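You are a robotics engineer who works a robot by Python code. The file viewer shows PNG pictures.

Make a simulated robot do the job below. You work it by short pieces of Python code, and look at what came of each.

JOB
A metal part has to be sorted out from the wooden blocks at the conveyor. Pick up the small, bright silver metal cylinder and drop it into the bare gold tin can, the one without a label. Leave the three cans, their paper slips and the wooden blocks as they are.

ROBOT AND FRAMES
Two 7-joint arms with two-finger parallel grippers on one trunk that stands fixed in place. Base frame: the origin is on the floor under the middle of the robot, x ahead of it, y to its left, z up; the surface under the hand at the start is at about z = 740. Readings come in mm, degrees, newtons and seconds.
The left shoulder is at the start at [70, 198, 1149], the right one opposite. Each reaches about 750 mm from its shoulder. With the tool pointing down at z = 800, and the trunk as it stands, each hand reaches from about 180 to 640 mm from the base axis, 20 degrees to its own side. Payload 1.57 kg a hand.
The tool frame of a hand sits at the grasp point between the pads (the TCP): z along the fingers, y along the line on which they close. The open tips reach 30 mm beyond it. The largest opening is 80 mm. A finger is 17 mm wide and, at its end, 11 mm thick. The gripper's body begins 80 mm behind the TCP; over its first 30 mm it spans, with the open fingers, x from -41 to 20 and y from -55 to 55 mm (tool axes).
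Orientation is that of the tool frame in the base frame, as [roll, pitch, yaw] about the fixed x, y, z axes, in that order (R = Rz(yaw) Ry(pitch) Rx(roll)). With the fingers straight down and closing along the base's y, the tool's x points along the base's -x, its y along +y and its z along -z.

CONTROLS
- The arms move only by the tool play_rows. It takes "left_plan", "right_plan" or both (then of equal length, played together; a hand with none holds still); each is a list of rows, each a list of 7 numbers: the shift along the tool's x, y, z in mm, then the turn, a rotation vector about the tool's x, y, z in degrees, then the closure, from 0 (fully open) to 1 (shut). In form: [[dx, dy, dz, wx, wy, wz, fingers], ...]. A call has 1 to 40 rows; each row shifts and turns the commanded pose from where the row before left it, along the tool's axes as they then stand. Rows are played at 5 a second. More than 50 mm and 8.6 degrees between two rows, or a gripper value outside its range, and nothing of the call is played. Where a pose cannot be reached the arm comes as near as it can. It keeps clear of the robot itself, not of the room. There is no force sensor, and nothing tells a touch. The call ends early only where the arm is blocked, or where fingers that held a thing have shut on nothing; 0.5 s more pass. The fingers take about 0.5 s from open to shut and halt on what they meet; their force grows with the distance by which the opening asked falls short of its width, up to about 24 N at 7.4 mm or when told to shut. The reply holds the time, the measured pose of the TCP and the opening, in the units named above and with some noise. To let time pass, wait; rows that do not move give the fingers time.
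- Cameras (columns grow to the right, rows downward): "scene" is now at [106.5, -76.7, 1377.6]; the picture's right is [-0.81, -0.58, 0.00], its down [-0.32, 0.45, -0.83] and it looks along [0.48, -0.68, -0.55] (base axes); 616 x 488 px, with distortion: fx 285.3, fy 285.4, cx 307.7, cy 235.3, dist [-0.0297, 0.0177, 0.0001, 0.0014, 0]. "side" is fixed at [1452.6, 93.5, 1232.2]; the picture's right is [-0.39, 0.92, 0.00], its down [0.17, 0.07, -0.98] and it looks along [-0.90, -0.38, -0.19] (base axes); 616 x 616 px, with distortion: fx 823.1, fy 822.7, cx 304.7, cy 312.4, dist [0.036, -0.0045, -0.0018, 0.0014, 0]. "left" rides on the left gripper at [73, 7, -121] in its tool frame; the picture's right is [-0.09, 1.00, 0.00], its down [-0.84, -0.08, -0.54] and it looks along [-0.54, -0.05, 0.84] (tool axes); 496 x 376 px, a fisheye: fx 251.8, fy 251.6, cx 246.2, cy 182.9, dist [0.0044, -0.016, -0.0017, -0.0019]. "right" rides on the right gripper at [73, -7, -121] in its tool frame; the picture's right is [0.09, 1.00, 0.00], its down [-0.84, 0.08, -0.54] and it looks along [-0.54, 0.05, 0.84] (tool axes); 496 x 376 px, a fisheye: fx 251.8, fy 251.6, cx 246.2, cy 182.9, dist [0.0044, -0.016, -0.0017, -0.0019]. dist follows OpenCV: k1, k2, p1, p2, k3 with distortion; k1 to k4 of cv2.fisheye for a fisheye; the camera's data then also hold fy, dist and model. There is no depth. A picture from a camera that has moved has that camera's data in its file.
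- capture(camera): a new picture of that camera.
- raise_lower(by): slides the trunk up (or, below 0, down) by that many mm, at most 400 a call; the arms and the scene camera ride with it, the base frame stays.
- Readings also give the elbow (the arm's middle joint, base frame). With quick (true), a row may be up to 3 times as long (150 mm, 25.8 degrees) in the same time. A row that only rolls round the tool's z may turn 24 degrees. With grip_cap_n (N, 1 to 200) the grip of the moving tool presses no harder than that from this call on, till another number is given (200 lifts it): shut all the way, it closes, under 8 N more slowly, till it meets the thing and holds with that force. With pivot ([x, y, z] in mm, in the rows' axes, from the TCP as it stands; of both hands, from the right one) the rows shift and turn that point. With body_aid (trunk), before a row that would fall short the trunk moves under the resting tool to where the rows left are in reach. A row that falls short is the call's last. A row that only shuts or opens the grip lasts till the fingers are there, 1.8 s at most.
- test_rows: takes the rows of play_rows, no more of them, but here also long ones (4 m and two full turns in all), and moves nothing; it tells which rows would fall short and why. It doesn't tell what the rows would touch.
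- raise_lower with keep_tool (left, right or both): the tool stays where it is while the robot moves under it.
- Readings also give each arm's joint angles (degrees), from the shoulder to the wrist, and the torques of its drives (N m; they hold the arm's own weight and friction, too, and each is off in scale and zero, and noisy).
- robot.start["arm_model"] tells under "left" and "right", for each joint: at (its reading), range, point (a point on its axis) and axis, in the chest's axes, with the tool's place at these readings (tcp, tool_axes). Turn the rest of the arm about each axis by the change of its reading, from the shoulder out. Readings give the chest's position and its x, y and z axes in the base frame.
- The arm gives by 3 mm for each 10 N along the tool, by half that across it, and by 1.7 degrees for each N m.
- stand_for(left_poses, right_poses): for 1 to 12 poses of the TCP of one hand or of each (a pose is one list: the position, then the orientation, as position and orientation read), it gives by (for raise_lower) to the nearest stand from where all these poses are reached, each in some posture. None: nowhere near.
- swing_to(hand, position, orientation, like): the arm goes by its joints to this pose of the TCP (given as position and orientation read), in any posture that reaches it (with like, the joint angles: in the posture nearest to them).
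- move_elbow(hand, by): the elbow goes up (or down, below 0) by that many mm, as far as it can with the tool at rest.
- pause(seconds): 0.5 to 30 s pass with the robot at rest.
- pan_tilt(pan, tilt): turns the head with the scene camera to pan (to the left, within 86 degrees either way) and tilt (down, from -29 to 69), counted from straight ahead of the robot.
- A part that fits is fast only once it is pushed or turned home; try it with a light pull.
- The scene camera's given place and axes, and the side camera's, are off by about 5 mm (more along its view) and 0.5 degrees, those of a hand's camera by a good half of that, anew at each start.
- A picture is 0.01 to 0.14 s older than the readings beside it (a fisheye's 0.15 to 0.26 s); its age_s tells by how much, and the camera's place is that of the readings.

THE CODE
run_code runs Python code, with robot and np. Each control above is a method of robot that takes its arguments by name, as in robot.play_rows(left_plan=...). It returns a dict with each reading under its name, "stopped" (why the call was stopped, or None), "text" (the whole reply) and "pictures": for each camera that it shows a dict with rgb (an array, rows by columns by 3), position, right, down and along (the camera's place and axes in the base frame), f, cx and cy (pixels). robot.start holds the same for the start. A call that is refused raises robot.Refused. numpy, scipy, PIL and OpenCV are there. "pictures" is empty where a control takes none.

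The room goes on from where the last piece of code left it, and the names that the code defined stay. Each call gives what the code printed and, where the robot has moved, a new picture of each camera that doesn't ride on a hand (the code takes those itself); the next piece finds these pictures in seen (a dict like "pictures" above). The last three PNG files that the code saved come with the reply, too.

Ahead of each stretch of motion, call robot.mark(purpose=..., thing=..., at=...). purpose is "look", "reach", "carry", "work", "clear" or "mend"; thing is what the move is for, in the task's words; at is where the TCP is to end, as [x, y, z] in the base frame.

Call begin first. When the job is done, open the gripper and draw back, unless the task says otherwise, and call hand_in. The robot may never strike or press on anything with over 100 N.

Request:
begin()

```text
The code runs in /workdir/runs/start0.
t: 0.0
left_position: [426.9, -48.5, 1079.1]
left_orientation: [179.9, 0.0, -180.0]
left_finger_gap: 80.0
left_joint angles: [102.4, 10.4, -76.4, 91.5, 103.0, -105.1, 84.4]
left_joint torques: [12.04, 1.35, 7.05, -1.24, -0.42, 0.03, 0.06]
left_elbow: [310.9, 219.0, 1207.3]
right_position: [366.5, -399.7, 1141.2]
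right_orientation: [180.0, -0.1, -179.9]
right_finger_gap: 80.2
right_joint angles: [6.3, 111.3, 20.4, 105.8, 119.1, -108.1, 23.2]
right_joint torques: [6.13, 7.92, 5.77, -1.21, -0.69, -0.04, 0.04]
right_elbow: [83.4, -426.6, 1250.8]
trunk travel left (down, up): [-723.0, 217.0]
chest position: [2.8, -2.8, 1149.2]
chest axes: [[1.0, 0.0002, -0.0023], [-0.0002, 1.0, 0.0014], [0.0023, -0.0014, 1.0]]
head pan, tilt: [-54.5, 33.5]
at 0 s; pictures: scene, side
```

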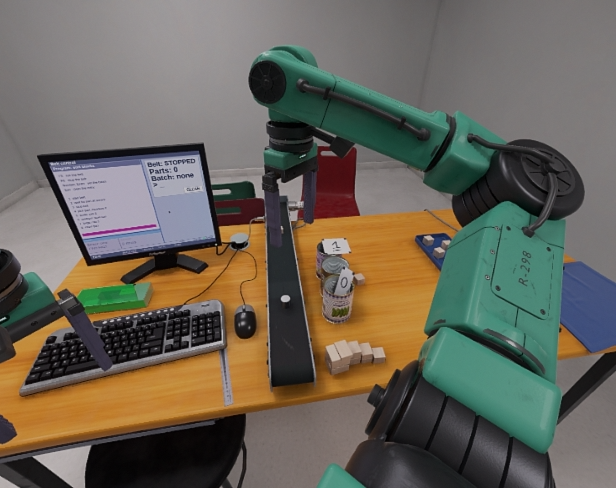

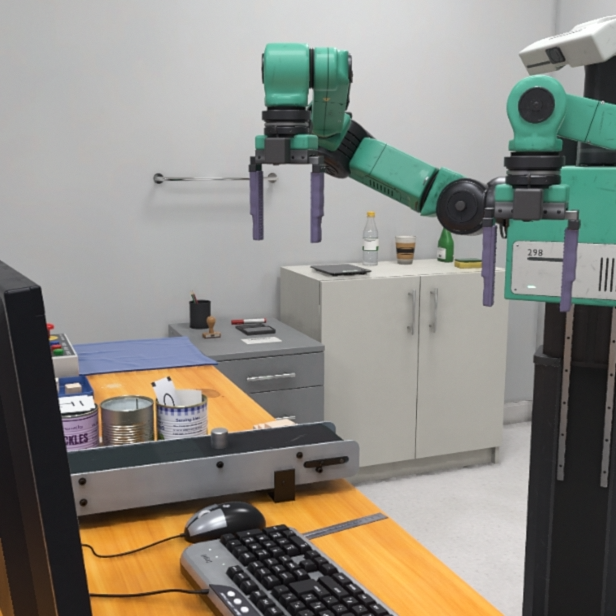

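```python
from PIL import Image
import cv2
print(robot.start.keys())
print(robot.start['arm_model'])
P=robot.start['pictures']
for k in P: print(k,{a:b for a,b in P[k].items() if a!='rgb'})
def crop(p,box,s,name):
    im=Image.fromarray(np.asarray(p['rgb']).astype(np.uint8)).crop(box)
    im=im.resize((im.width*s,im.height*s),Image.BICUBIC); im.save(name)
crop(P['scene'],(250,210,400,400),6,'a.png')
crop(P['side'],(40,360,280,480),5,'b.png')
r=robot.capture(camera='right')
pr=r['pictures']['right']
print({a:b for a,b in pr.items() if a!='rgb'})
crop(pr,(0,0,496,376),2,'c.png')
```

```text
dict_keys(['stopped', 'text', 't', 'left_position', 'left_orientation', 'left_finger_gap', 'left_joint angles', 'left_joint torques', 'left_elbow', 'right_position', 'right_orientation', 'right_finger_gap', 'right_joint angles', 'right_joint torques', 'right_elbow', 'trunk travel left (down, up)', 'chest position', 'chest axes', 'head pan, tilt', 'pictures', 'arm_model'])
{'left': {'at': [102.39, 10.39, -76.4, 91.51, 102.97, -105.11, 84.41], 'range': [[-66.0, 170.0], [-23.0, 147.0], [-147.0, 147.0], [2.0, 144.0], [-164.0, 164.0], [-115.0, 115.0], [-172.0, 172.0]], 'point': [[67.4, 135.2, 0.3], [67.4, 200.0, 0.2], [139.3, 213.6, 16.1], [310.6, 218.6, 60.9], [346.0, 135.3, 91.0], [421.5, -45.1, 142.3], [421.7, -45.3, 87.3]], 'axis': [[0.0, -1.0, 0.0014], [-0.2168, 0.0014, 0.9762], [-0.9602, -0.1807, -0.213], [0.2522, -0.2327, -0.9393], [-0.0948, 0.96, -0.2633], [-0.9951, -0.0992, -0.0036], [-0.0038, 0.0023, 1.0]], 'slides': [False, False, False, False, False, False, False], 'tcp': [422.3, -45.6, -67.7], 'tool_axes': [[-1.0, -0.0018, -0.0038], [-0.0018, 1.0, -0.0023], [0.0038, -0.0023, -1.0]]}, 'right': {'at': [6.3, 111.33, 20.37, 105.78, 119.11, -108.06, 23.15], 'range': [[-66.0, 170.0],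 [-23.0, 147.0], [-147.0, 147.0], [2.0, 144.0], [-164.0, 164.0], [-115.0, 115.0], [-172.0, 172.0]], 'point': [[67.4, -131.9, 0.7], [67.4, -196.7, 0.7], [64.3, -266.5, 27.9], [82.1, -425.8, 103.3], [167.4, -415.4, 144.7], [359.2, -395.3, 205.4], [359.4, -395.5, 150.4]], 'axis': [[0.0, -1.0, 0.0014], [-0.9937, -0.0002, -0.112], [-0.0407, -0.931, 0.3628], [-0.4436, 0.3422, 0.8283], [0.8726, 0.3756, 0.3122], [0.3943, -0.919, 0.0034], [0.0034, -0.0023, -1.0]], 'slides': [False, False, False, False, False, False, False], 'tcp': [360.0, -395.8, -4.6], 'tool_axes': [[-1.0, -0.0013, -0.0034], [-0.0013, 1.0, -0.0023], [0.0034, -0.0023, -1.0]]}}
scene {'position': array([ 106.5,  -76.7, 1377.6]), 'right': array([-0.8138, -0.5811,  0.001 ]), 'down': array([-0.3222,  0.4498, -0.833 ]), 'along': array([ 0.4836, -0.6782, -0.5533]), 'f': 285.3, 'cx': 307.7, 'cy': 235.3, 'fy': 285.4, 'dist': array([-0.0297,  0.0177,  0.0001,  0.0014,  0.    ]), 'model': 'radial', 'age_s': 0.095}
right {'position': array([ 289.9, -406. , 1262. ]), 'right': array([-9.310e-02,  9.956e-01,  4.000e-04]), 'down': array([0.8379, 0.0781, 0.5402]), 'along': array([ 0.5379,  0.0508, -0.8415]), 'f': 251.8, 'cx': 246.2, 'cy': 182.9, 'fy': 251.6, 'dist': array([ 0.0044, -0.016 , -0.0017, -0.0019]), 'model': 'fisheye', 'age_s': 0.186}
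left {'position': array([ 353.1,  -43.5, 1200.9]), 'right': array([8.88e-02, 9.96e-01, 3.00e-04]), 'down': array([ 0.8368, -0.0747,  0.5424]), 'along': array([ 0.5404, -0.0479, -0.8401]), 'f': 251.8, 'cx': 246.2, 'cy': 182.9, 'fy': 251.6, 'dist': array([ 0.0044, -0.016 , -0.0017, -0.0019]), 'model': 'fisheye', 'age_s': 0.207}
side {'position': array([1452.6,   93.5, 1232.2]), 'right': array([-0.3915,  0.9202,  0.    ]), 'down': array([ 0.173 ,  0.0736, -0.9822]), 'along': array([-0.9038, -0.3845, -0.188 ]), 'f': 823.1, 'cx': 304.7, 'cy': 312.4, 'fy': 822.7, 'dist': array([ 0.036 , -0.0045, -0.0018,  0.0014,  0.    ]), 'model': 'radial', 'age_s': 0.082}
{'position': array([ 289.9, -406. , 1262. ]), 'right': array([-9.310e-02,  9.956e-01,  4.000e-04]), 'down': array([0.8379, 0.0781, 0.5402]), 'along': array([ 0.5379,  0.0508, -0.8415]), 'f': 251.8, 'cx': 246.2, 'cy': 182.9, 'fy': 251.6, 'dist': array([ 0.0044, -0.016 , -0.0017, -0.0019]), 'model': 'fisheye', 'age_s': 0.186}
at 0 s; pictures: a.png, b.png, c.png
```

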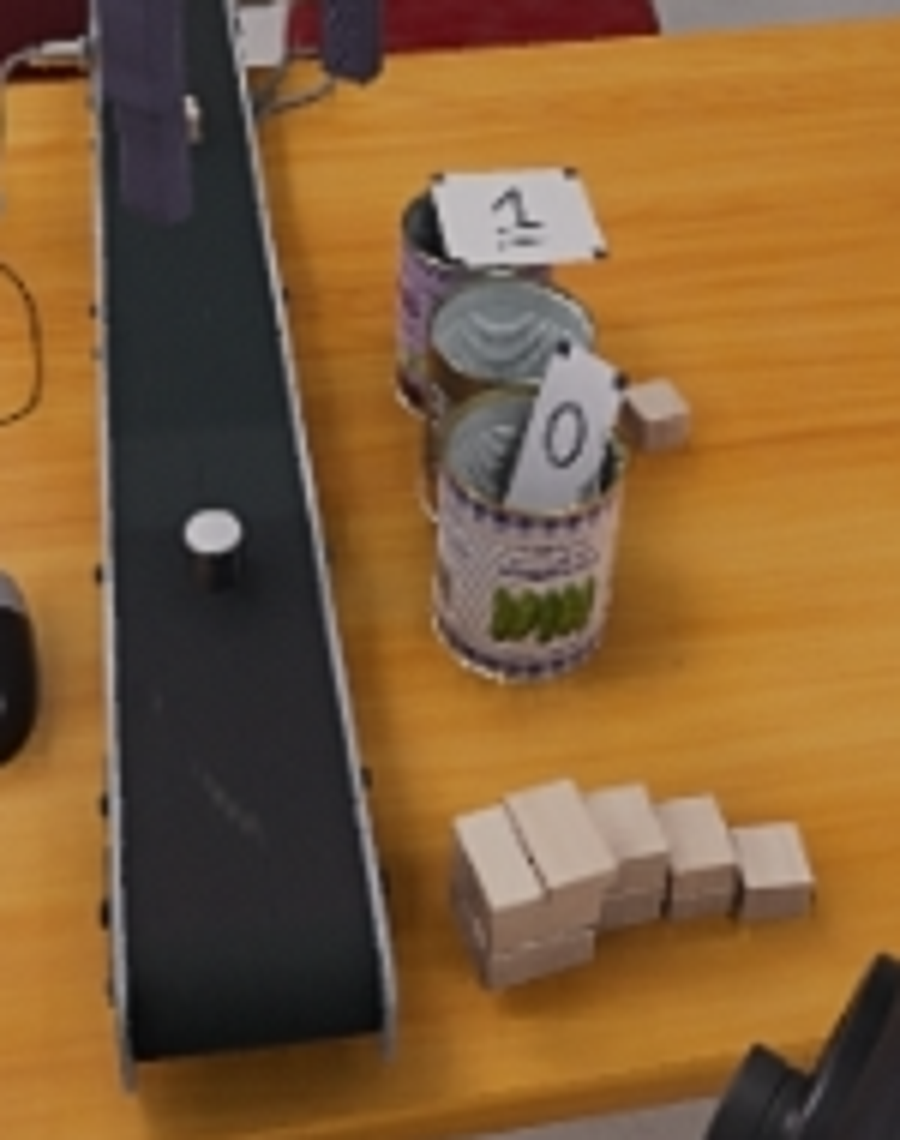

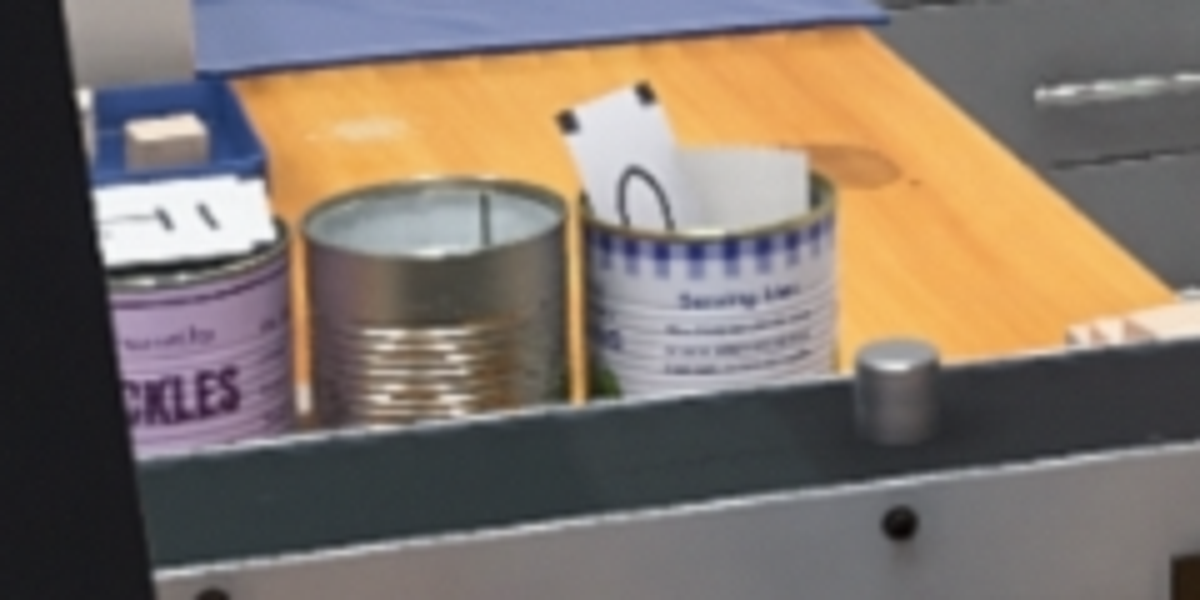

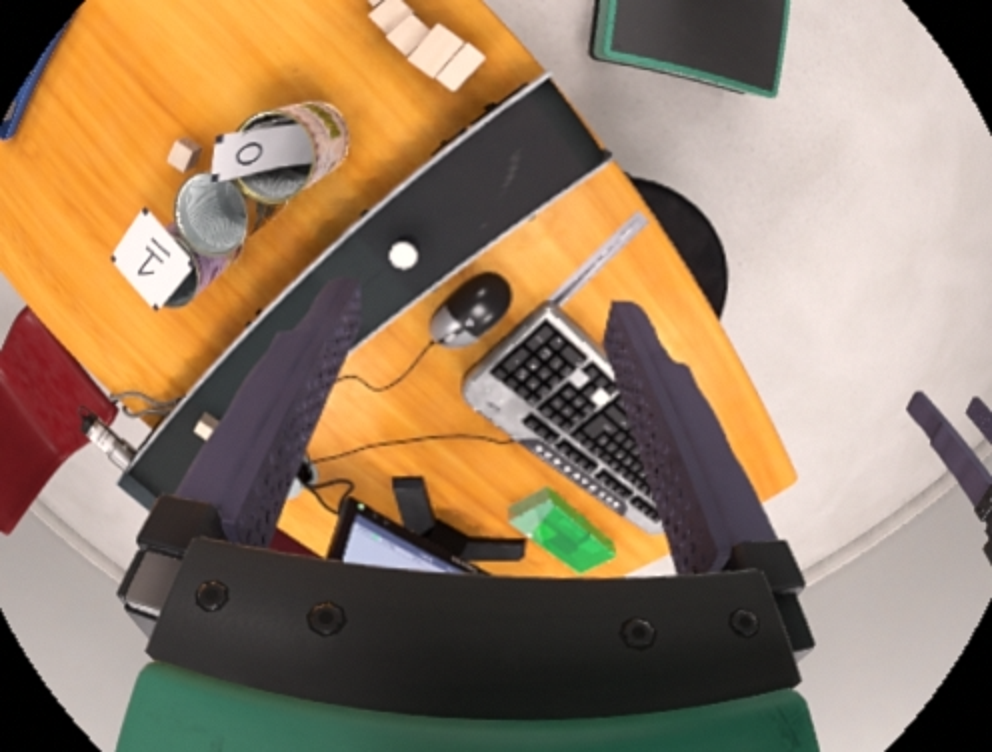

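```python
from scipy.spatial.transform import Rotation as Rot
def KD(p): return np.array([[p['f'],0,p['cx']],[0,p['fy'],p['cy']],[0,0,1.]]),np.array(p['dist'],float)
def AX(p): return np.array([p['right'],p['down'],p['along']]).T
def ray(p,uv):
    K,D=KD(p); a=np.array([[uv]],float)
    n=(cv2.fisheye.undistortPoints(a,K,D) if p['model']=='fisheye' else cv2.undistortPoints(a,K,D))[0,0]
    d=AX(p)@np.array([n[0],n[1],1]); return np.array(p['position'],float),d/np.linalg.norm(d)
def proj(p,X):
    K,D=KD(p); X=np.atleast_2d(np.array(X,float)); c=(X-p['position'])@AX(p)
    if p['model']=='fisheye': u=cv2.fisheye.projectPoints(c[None],np.zeros(3),np.zeros(3),K,D)[0]
    else: u=cv2.projectPoints(c,np.zeros(3),np.zeros(3),K,D)[0]
    return u.reshape(-1,2)
def tri(obs):
    A=np.zeros((3,3));b=np.zeros(3);R=[ray(*o) for o in obs]
    for o,d in R:
        M=np.eye(3)-np.outer(d,d);A+=M;b+=M@o
    X=np.linalg.solve(A,b)
    return X.round(1),[round(float(np.linalg.norm(np.cross(X-o,d))),1) for o,d in R]
def onz(p,uv,z):
    o,d=ray(p,uv); return o+d*(z-o[2])/d[2]
S,D_=P['scene'],P['side']
cy=[(S,(285,298)),(D_,(219.1,430.9)),(pr,(201.2,126.8))]
cn=[(S,(334.8,264.8)),(D_,(126.7,402.7)),(pr,(105,106.5))]
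for o in (cy,cn):
    print(tri(o),tri(o[:2]),tri(o[1:]),tri([o[0],o[2]]))
X=tri(cy)[0]; dep=(X-D_['position'])@D_['along']; print('cyl dia',(940-856)/5*dep/823,'h',(430-357)/5*dep/823/0.94)
X=tri(cn)[0]; dep=(X-D_['position'])@D_['along']; print('can dia',(570-302)/5*dep/823)
crop(pr,(40,30,240,170),6,'c.png')
crop(D_,(195,415,245,460),16,'b.png')
crop(P['left'],(0,0,496,376),2,'a.png')
```

```text
(array([ 452.1, -468.5,  838.7]), [4.2, 1.2, 4.5]) (array([ 455. , -465.5,  840.1]), [0.0, 0.0]) (array([ 448.7, -470.6,  837.8]), [1.5, 1.5]) (array([ 454.9, -471. ,  833.7]), [4.1, 4.1])
(array([ 414.1, -653. ,  847.2]), [5.6, 1.0, 5.0]) (array([ 417. , -649.3,  847.8]), [2.3, 2.3]) (array([ 410.9, -656.4,  847.5]), [1.0, 1.0]) (array([ 418.8, -661.9,  835.6]), [4.8, 4.8])
cyl dia 24.379778274605105 h 22.539561981334504
can dia 84.5359629161604
at 0 s; pictures: c.png, b.png, a.png
```

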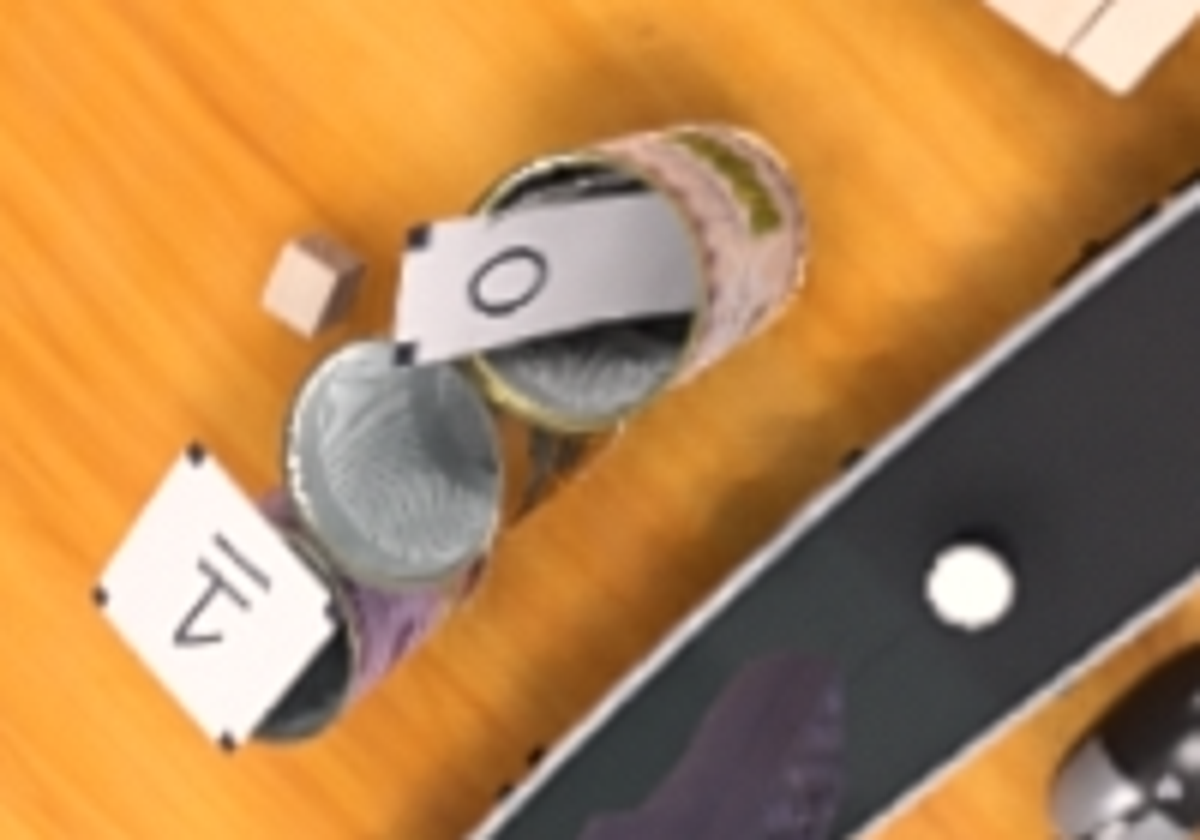

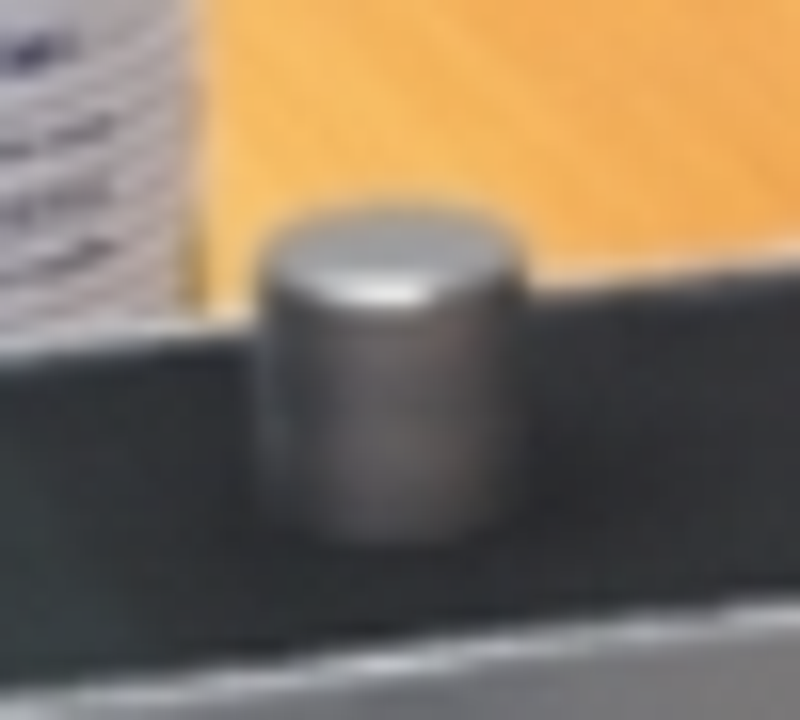

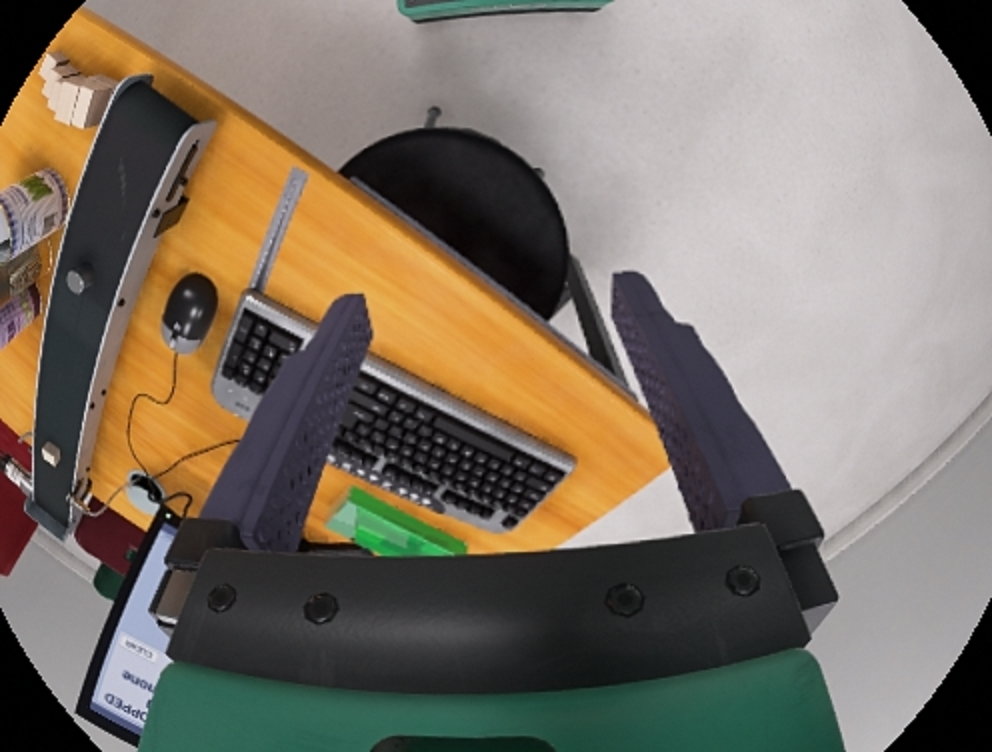

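```python
L=P['left']
print('cyl w/ left',tri(cy+[(L,(37.3,139.3))]))
print('slip0 a',tri([(S,(343.3,267.2)),(D_,(152.9,383.9)),(pr,(106.8,88.3))]))
print('slip0 b',tri([(S,(353,273)),(D_,(168.5,378.1)),(pr,(109,68.8))]))
f=lambda u,v:(40+u/6-.5,30+v/6-.5)
for uv in [(195,452),(100,597),(227,740),(330,608)]: print('slip1',onz(pr,f(*uv),848).round())
print('can0',onz(pr,f(585,290),847).round(),'gold',onz(pr,f(393,465),847).round())
for uv in [(549,73),(610,156),(365,214),(435,283),(160,425)]: print('rail',onz(pr,(uv[0]/2,uv[1]/2),815).round())
def Rt(yaw,tilt):
    return Rot.from_euler('z',yaw,degrees=True)*Rot.from_euler('y',-tilt,degrees=True)*Rot.from_matrix(np.diag([-1.,1,-1]))
def eul(R): return R.as_euler('xyz',degrees=True).round(2).tolist()
for t in (0,10,15,20):
    print(t,Rt(-53,t).apply([0,0,1]).round(2),robot.stand_for(right_poses=[[452,-469,848]+eul(Rt(-53,0)),[410,-650,857]+eul(Rt(-53,t)),[410,-650,930]+eul(Rt(-53,t))])['text'])
```

```text
cyl w/ left (array([ 449.3, -469. ,  839.7]), [6.6, 1.9, 2.7, 5.4])
slip0 a (array([ 374.5, -630.7,  871.2]), [5.5, 0.9, 5.7])
slip0 b (array([ 340.5, -622.9,  873.1]), [5.6, 0.8, 5.8])
slip1 [ 405. -738.  848.]
slip1 [ 456. -796.  848.]
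slip1 [ 512. -747.  848.]
slip1 [ 461. -690.  848.]
can0 [ 359. -587.  847.] gold [ 412. -658.  847.]
rail [ 279. -359.  815.]
rail [ 346. -296.  815.]
rail [ 421. -512.  815.]
rail [ 486. -443.  815.]
rail [ 714. -824.  815.]
0 [ 0.  0. -1.] by: None
10 [ 0.1  -0.14 -0.98] by: None
15 [ 0.16 -0.21 -0.97] by: -100.0
20 [ 0.21 -0.27 -0.94] by: -100.0
at 0 s; pictures: scene, side
```

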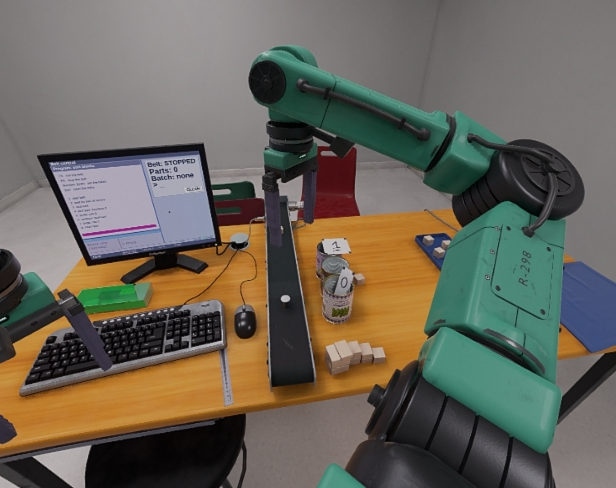

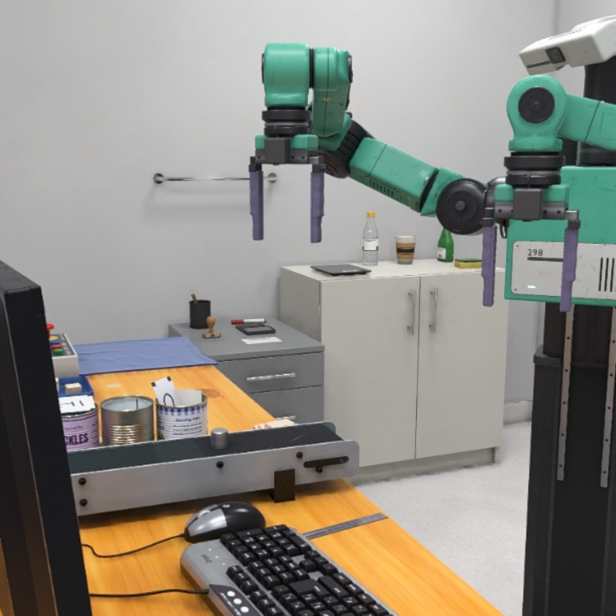

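```python
def rows_from(p0,R0,poses):
    rows=[];p=np.array(p0,float);R=R0
    for q,Q,g in poses:
        q=np.array(q,float)
        rows.append([*map(float,R.inv().apply(q-p)),*map(float,(R.inv()*Q).as_rotvec(degrees=True)),float(g)])
        p,R=q,Q
    return rows
p0=np.array(robot.start['right_position']);R0=Rot.from_euler('xyz',robot.start['right_orientation'],degrees=True)
for tg,t in ((0,15),(0,20),(0,25),(20,20)):
    poses=[([445,-463,930],Rt(-48,tg),.3),([450,-469,848],Rt(-48,tg),.3),([450,-469,900],Rt(-48,tg),.7),([430,-560,915],Rt(-50,(t+tg)/2),.7),([405,-648,900],Rt(-53,t),.7),([405,-648,860],Rt(-53,t),.7),([400,-640,940],Rt(-53,t),.7)]
    print(tg,t,robot.test_rows(right_plan=rows_from(p0,R0,poses))['text'])
```

```text
0 15 every row is in reach
0 20 every row is in reach
0 25 every row is in reach
20 20 every row is in reach
at 0 s; pictures: scene, side
```

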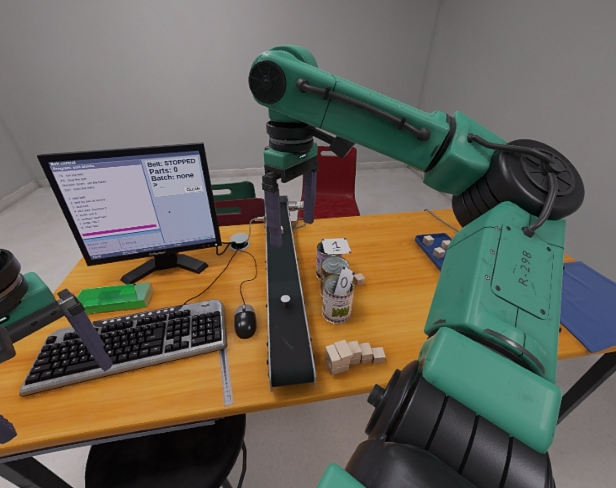

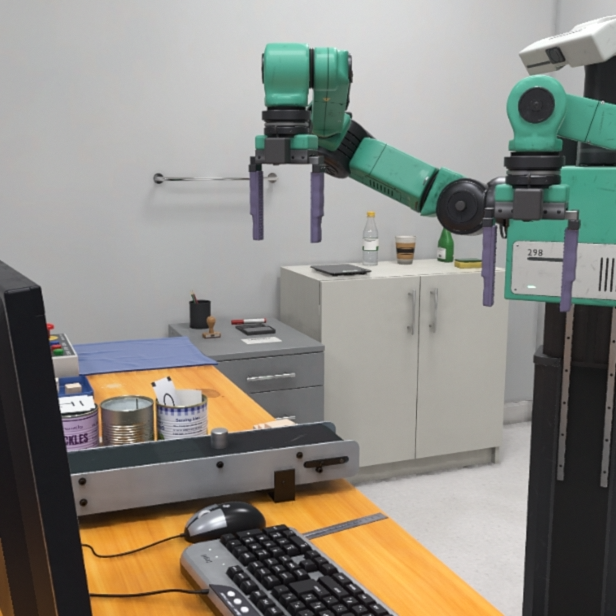

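```python
from scipy.spatial.transform import Slerp
from scipy.special import comb
def path(pts,Ra,Rb,ga,gb,n):
    pts=np.array(pts,float);m=len(pts)-1;sl=Slerp([0,1],Rot.concatenate([Ra,Rb]));out=[]
    for i in range(1,n+1):
        s=.5-.5*np.cos(np.pi*i/n)
        out.append((sum(comb(m,k)*s**k*(1-s)**(m-k)*pts[k] for k in range(m+1)),sl(s),ga+(gb-ga)*s))
    return out
Rg=Rt(-48,0); p1=np.array([450,-470,905.])
rows=rows_from(p0,R0,path([p0,[445,-466,1020],p1],R0,Rg,0,.35,12))
print(np.round(rows,1))
robot.mark(purpose='reach',thing='silver metal cylinder',at=[450,-470,848])
r=robot.play_rows(right_plan=rows);print(r['text'])
c1=robot.capture(camera='right');h1=c1['pictures']['right']
crop(h1,(0,0,496,376),2,'a.png')
```

```text
[[ -2.7  -2.2   4.1  -0.   -0.    0.8   0. ]
 [ -7.6  -6.3  12.1  -0.   -0.    2.4   0. ]
 [-11.8  -8.9  19.1  -0.   -0.    3.8   0.1]
 [-14.5  -9.5  24.8  -0.   -0.    5.    0.1]
 [-15.5  -8.3  28.7  -0.   -0.    5.8   0.1]
 [-14.6  -6.   30.7  -0.   -0.    6.2   0.2]
 [-12.   -3.5  30.5  -0.   -0.    6.2   0.2]
 [ -8.6  -1.5  28.2  -0.   -0.    5.8   0.3]
 [ -5.3  -0.4  24.1  -0.   -0.    5.    0.3]
 [ -2.7   0.1  18.4  -0.   -0.    3.8   0.3]
 [ -1.    0.1  11.5  -0.   -0.    2.4   0.3]
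 [ -0.2   0.    3.9  -0.   -0.    0.8   0.4]]
t: 3.6
left_position: [426.9, -48.6, 1079.0]
left_orientation: [179.8, -0.1, -180.0]
left_finger_gap: 80.0
left_joint angles: [102.3, 10.4, -76.4, 91.6, 103.0, -105.1, 84.5]
left_joint torques: [12.01, 1.22, 7.11, -1.39, -0.41, -0.02, 0.09]
left_elbow: [310.9, 219.0, 1207.3]
right_position: [445.8, -467.3, 905.5]
right_orientation: [-179.9, -0.2, 132.1]
right_finger_gap: 52.0
right_joint angles: [-41.2, 118.6, 16.9, 87.7, 114.6, -65.0, 54.4]
right_joint torques: [9.77, 6.36, 5.06, -1.49, -0.73, 0.0, 0.07]
right_elbow: [173.3, -415.1, 1228.7]
right joints allow a turn about the tool's z of: [140.0, -230.0]
trunk travel left (down, up): [-723.0, 217.0]
chest position: [3.3, -2.0, 1150.1]
chest axes: [[1.0, 0.0, -0.0027], [0.0, 1.0, 0.0015], [0.0027, -0.0015, 1.0]]
head pan, tilt: [-54.5, 33.5]
at 4 s; pictures: scene, side, a.png
```

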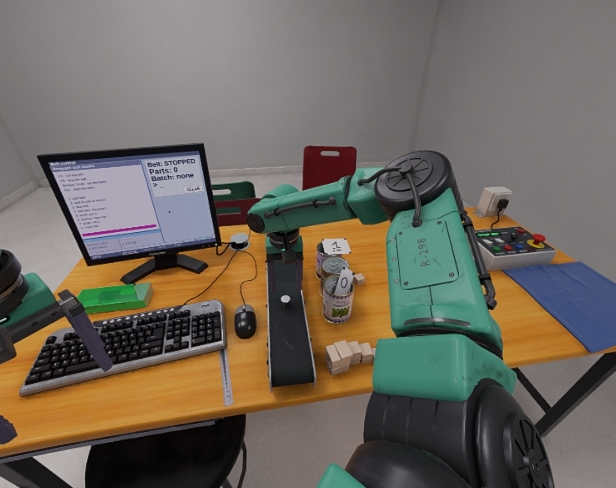

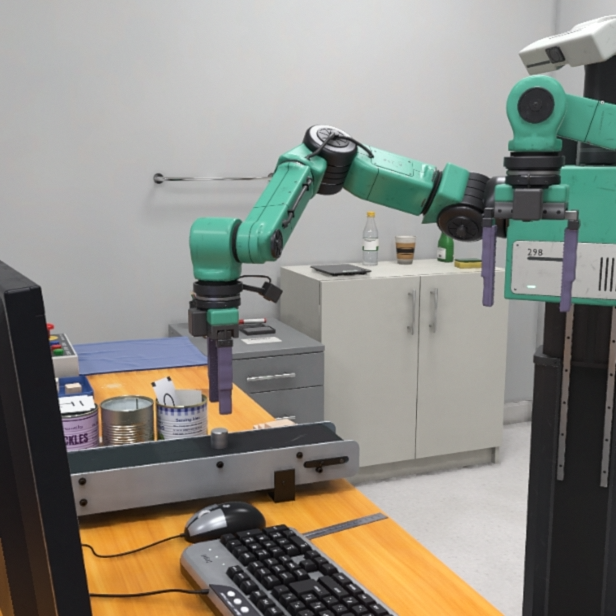

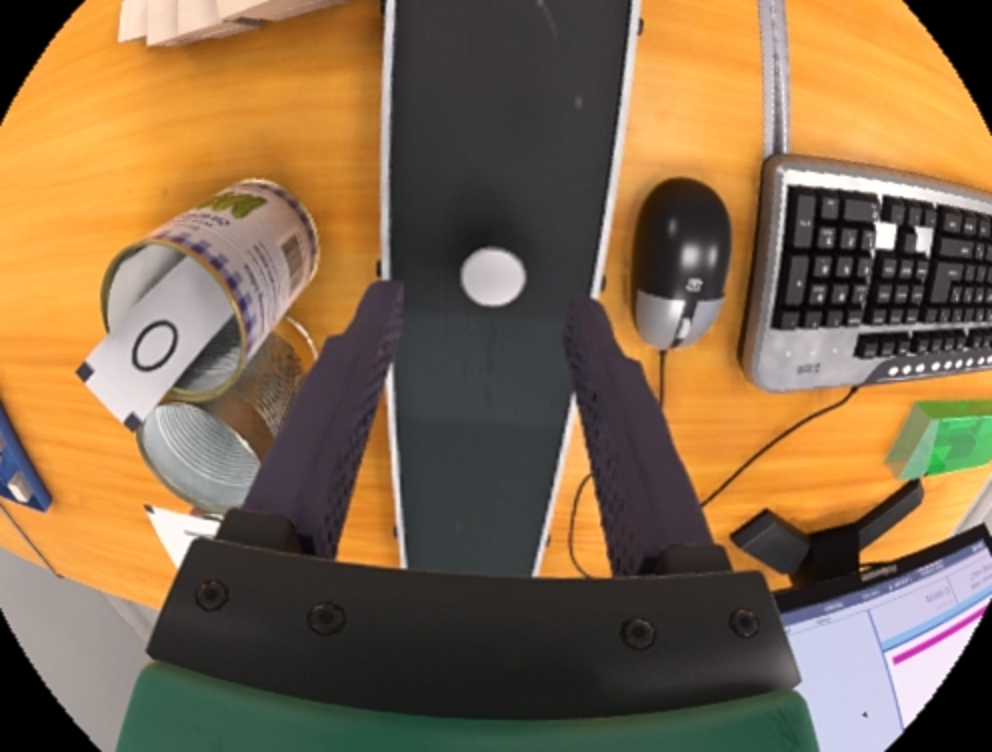

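```python
print(c1['text'])
print({a:b for a,b in h1.items() if a!='rgb'})
u1=(246.2,137.8)
print(tri([(h1,u1),cy[1]]),tri([(h1,u1)]+cy),tri([(h1,u1),(L,(37.3,139.3))]))
for z in (834,838,842): print(onz(h1,u1,z).round(1), np.linalg.norm(onz(h1,(230.3,137),z)-onz(h1,(262.3,138.5),z)))
pm=np.array(r['right_position']);Rm=Rot.from_euler('xyz',r['right_orientation'],degrees=True)
from PIL import ImageDraw
def over(p,box,s,pts,name):
    im=Image.fromarray(np.asarray(p['rgb']).astype(np.uint8)).crop(box)
    im=im.resize((im.width*s,im.height*s),Image.BICUBIC);d=ImageDraw.Draw(im)
    for u,v in proj(p,pts):
        x,y=(u+.5-box[0])*s,(v+.5-box[1])*s; d.ellipse([x-3,y-3,x+3,y+3],fill=(255,0,0))
    im.save(name)
tips=[pm+Rm.apply([x,y,30]) for x in (-8.5,8.5) for y in (-37,-26,26,37)]
over(h1,(170,100,320,200),7,tips,'a.png')
over(seen['side'],(185,370,255,460),11,tips,'b.png')
over(seen['scene'],(250,250,320,320),12,tips,'c.png')
print('slip a',tri([(h1,(65.5,210)),(pr,(106.8,88.3))]),'b',tri([(h1,(42,185)),(pr,(109,68.8))]))
```

```text
taken
{'position': array([ 391.4, -419.3, 1026.3]), 'right': array([ 0.677 ,  0.736 , -0.0021]), 'down': array([ 0.6206, -0.5693,  0.5392]), 'along': array([ 0.3956, -0.3663, -0.8422]), 'f': 251.8, 'cx': 246.2, 'cy': 182.9, 'fy': 251.6, 'dist': array([ 0.0044, -0.016 , -0.0017, -0.0019]), 'model': 'fisheye', 'age_s': 0.195}
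(array([ 447.7, -470.9,  837.4]), [1.3, 1.3]) (array([ 450.7, -469.5,  838.5]), [3.6, 5.9, 1.5, 2.8]) (array([ 445.8, -471. ,  840.8]), [1.5, 1.5])
[ 449.3 -473.1  834. ] 26.343294721706357
[ 448.1 -472.   838. ] 25.795332272996916
[ 446.9 -470.9  842. ] 25.247369824287432
slip a (array([ 369.2, -631.9,  877. ]), [1.1, 1.1]) b (array([ 335.9, -624.5,  878.4]), [0.7, 0.7])
at 4 s; pictures: a.png, b.png, c.png
```

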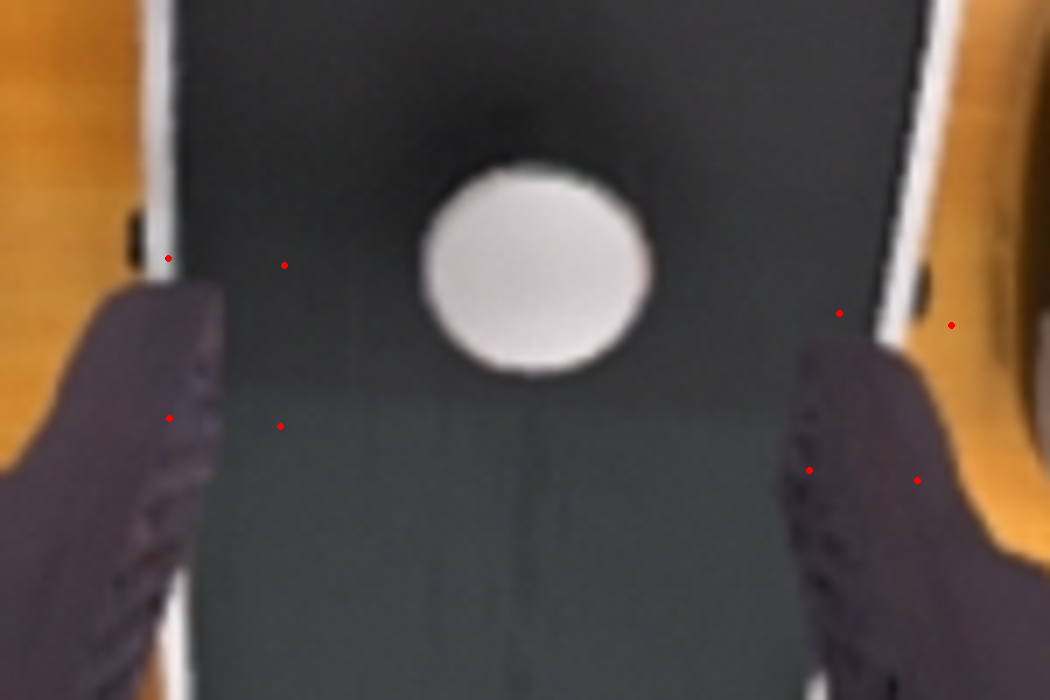

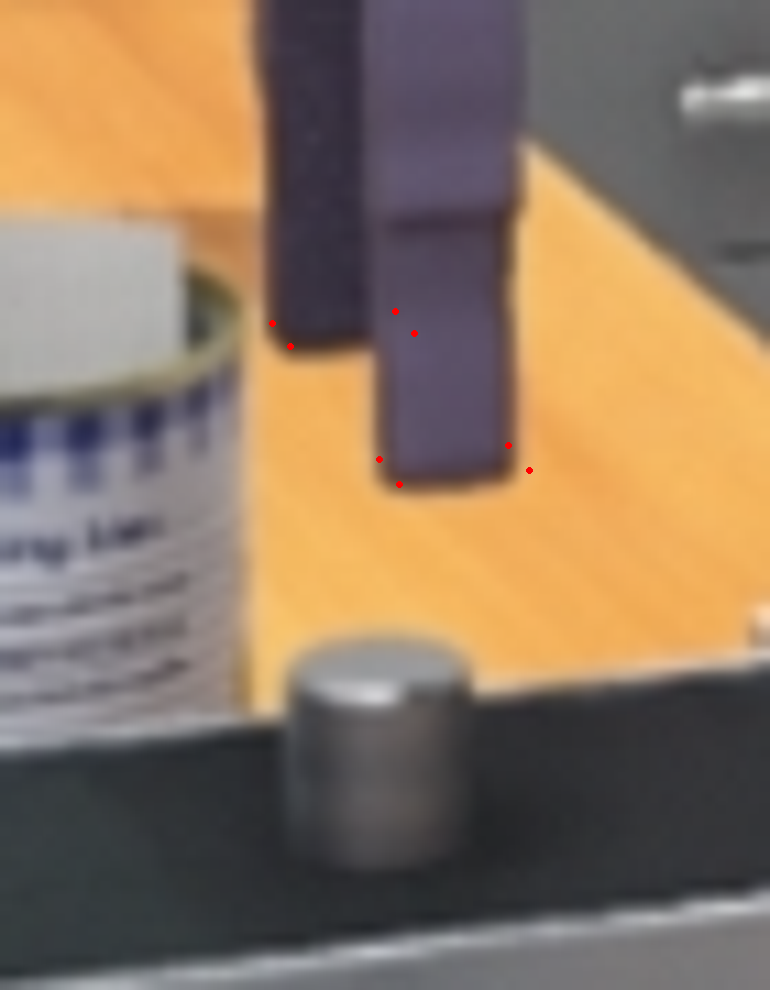

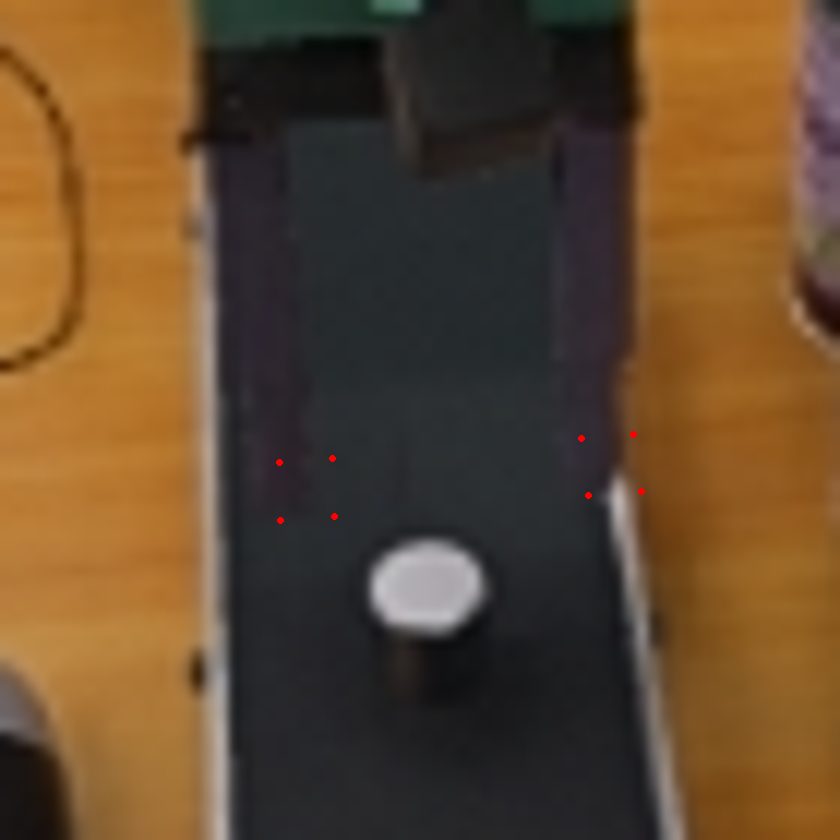

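```python
pg=np.array([451,-468.5,850.])
r=robot.play_rows(right_plan=rows_from(pm,Rm,path([pm,[451,-468.5,880],pg],Rm,Rm,.35,.35,5)));print(r['right_position'],r['right_orientation'],r['right_finger_gap'],r['stopped'])
def pose(r): return np.array(r['right_position']),Rot.from_euler('xyz',r['right_orientation'],degrees=True)
pm,Rm=pose(r)
h2=robot.capture(camera='right')['pictures']['right'];s2=robot.capture(camera='side')['pictures']['side']
tips=[pm+Rm.apply([x,y,30]) for x in (-8.5,8.5) for y in (-37,-26,26,37)]
over(h2,(170,100,320,220),7,tips+[pm+Rm.apply([0,0,10.5])],'a.png')
over(s2,(185,390,255,470),11,tips,'b.png')
```

```text
[453.4, -470.0, 850.8] [-179.9, -0.2, 132.1] 52.0 None
at 5 s; pictures: scene, side, a.png, b.png
```

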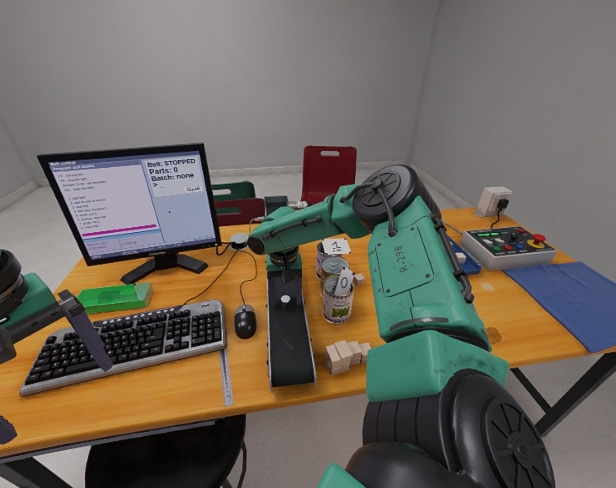

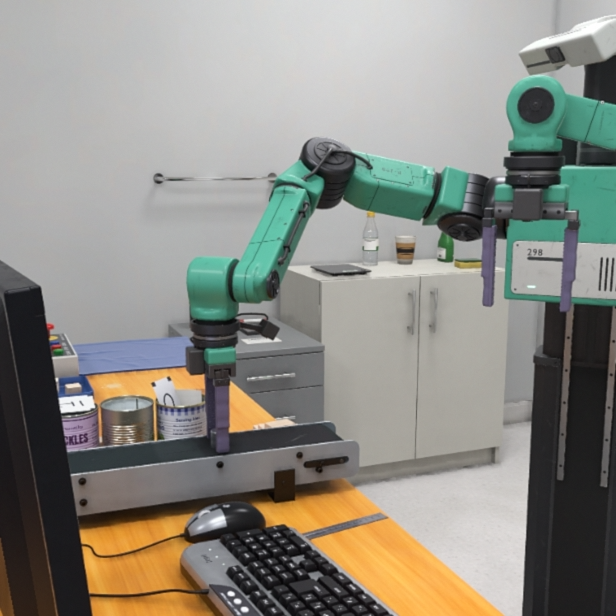

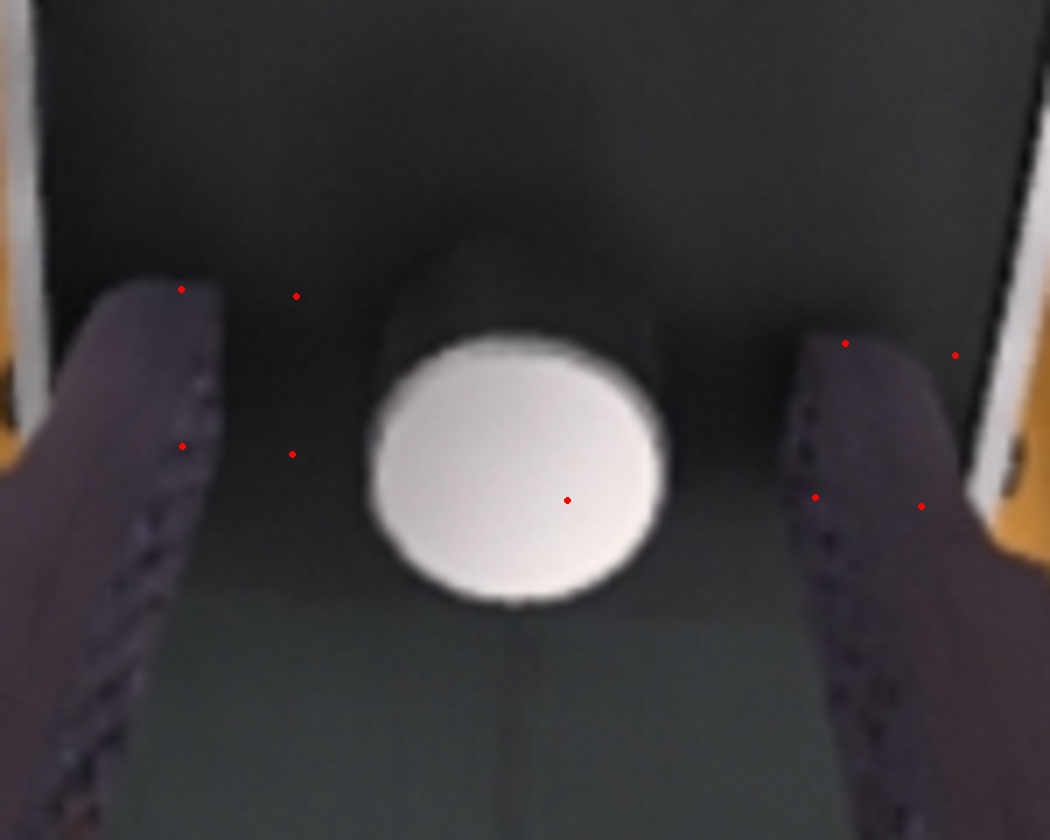

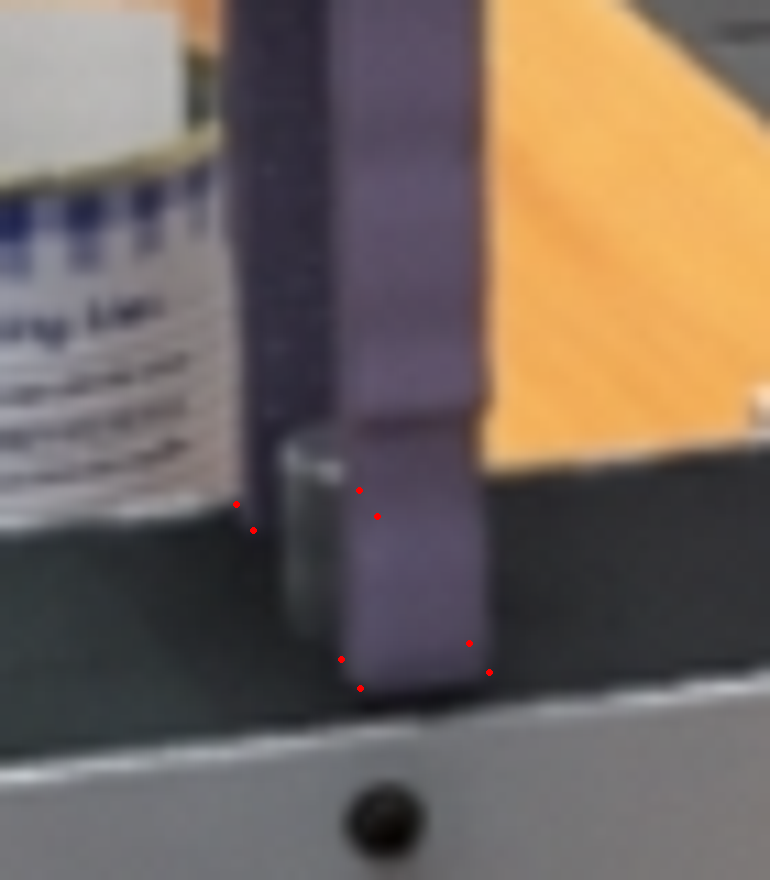

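```python
r=robot.play_rows(right_plan=[[0,0,0,0,0,0,1]]);print(r['right_position'],r['right_orientation'],r['right_finger_gap'],r['stopped'])
pm,Rm=pose(r)
h3=robot.capture(camera='right')['pictures']['right']
crop(h3,(0,0,496,376),2,'a.png')
# can centre, with each camera's offset (seen at the fingertips) taken out
print(tri([(S,(334.8+2,264.8)),(D_,(126.7+.8,402.7-.8)),(pr,(105+3.5,106.5))]))
print(tri([(S,(285+2,298)),(D_,(219.1+.8,430.9-.8)),(pr,(201.2+3.5,126.8))]))
th=np.linspace(0,2*np.pi,24,endpoint=False)
ring=lambda c,R_:np.array(c)+np.c_[R_*np.cos(th),R_*np.sin(th),0*th]
over(S,(310,235,365,300),14,ring([415,-652,848],42),'b.png')
over(D_,(85,370,185,440),10,ring([415,-652,848],42),'c.png')
```

```text
[451.3, -470.1, 852.3] [-179.9, -0.1, 132.2] 23.6 None
(array([ 411.9, -651. ,  847.7]), [1.1, 2.4, 1.3])
(array([ 449.4, -466.7,  840. ]), [1.7, 0.8, 1.8])
at 6 s; pictures: scene, side, a.png, b.png, c.png
```

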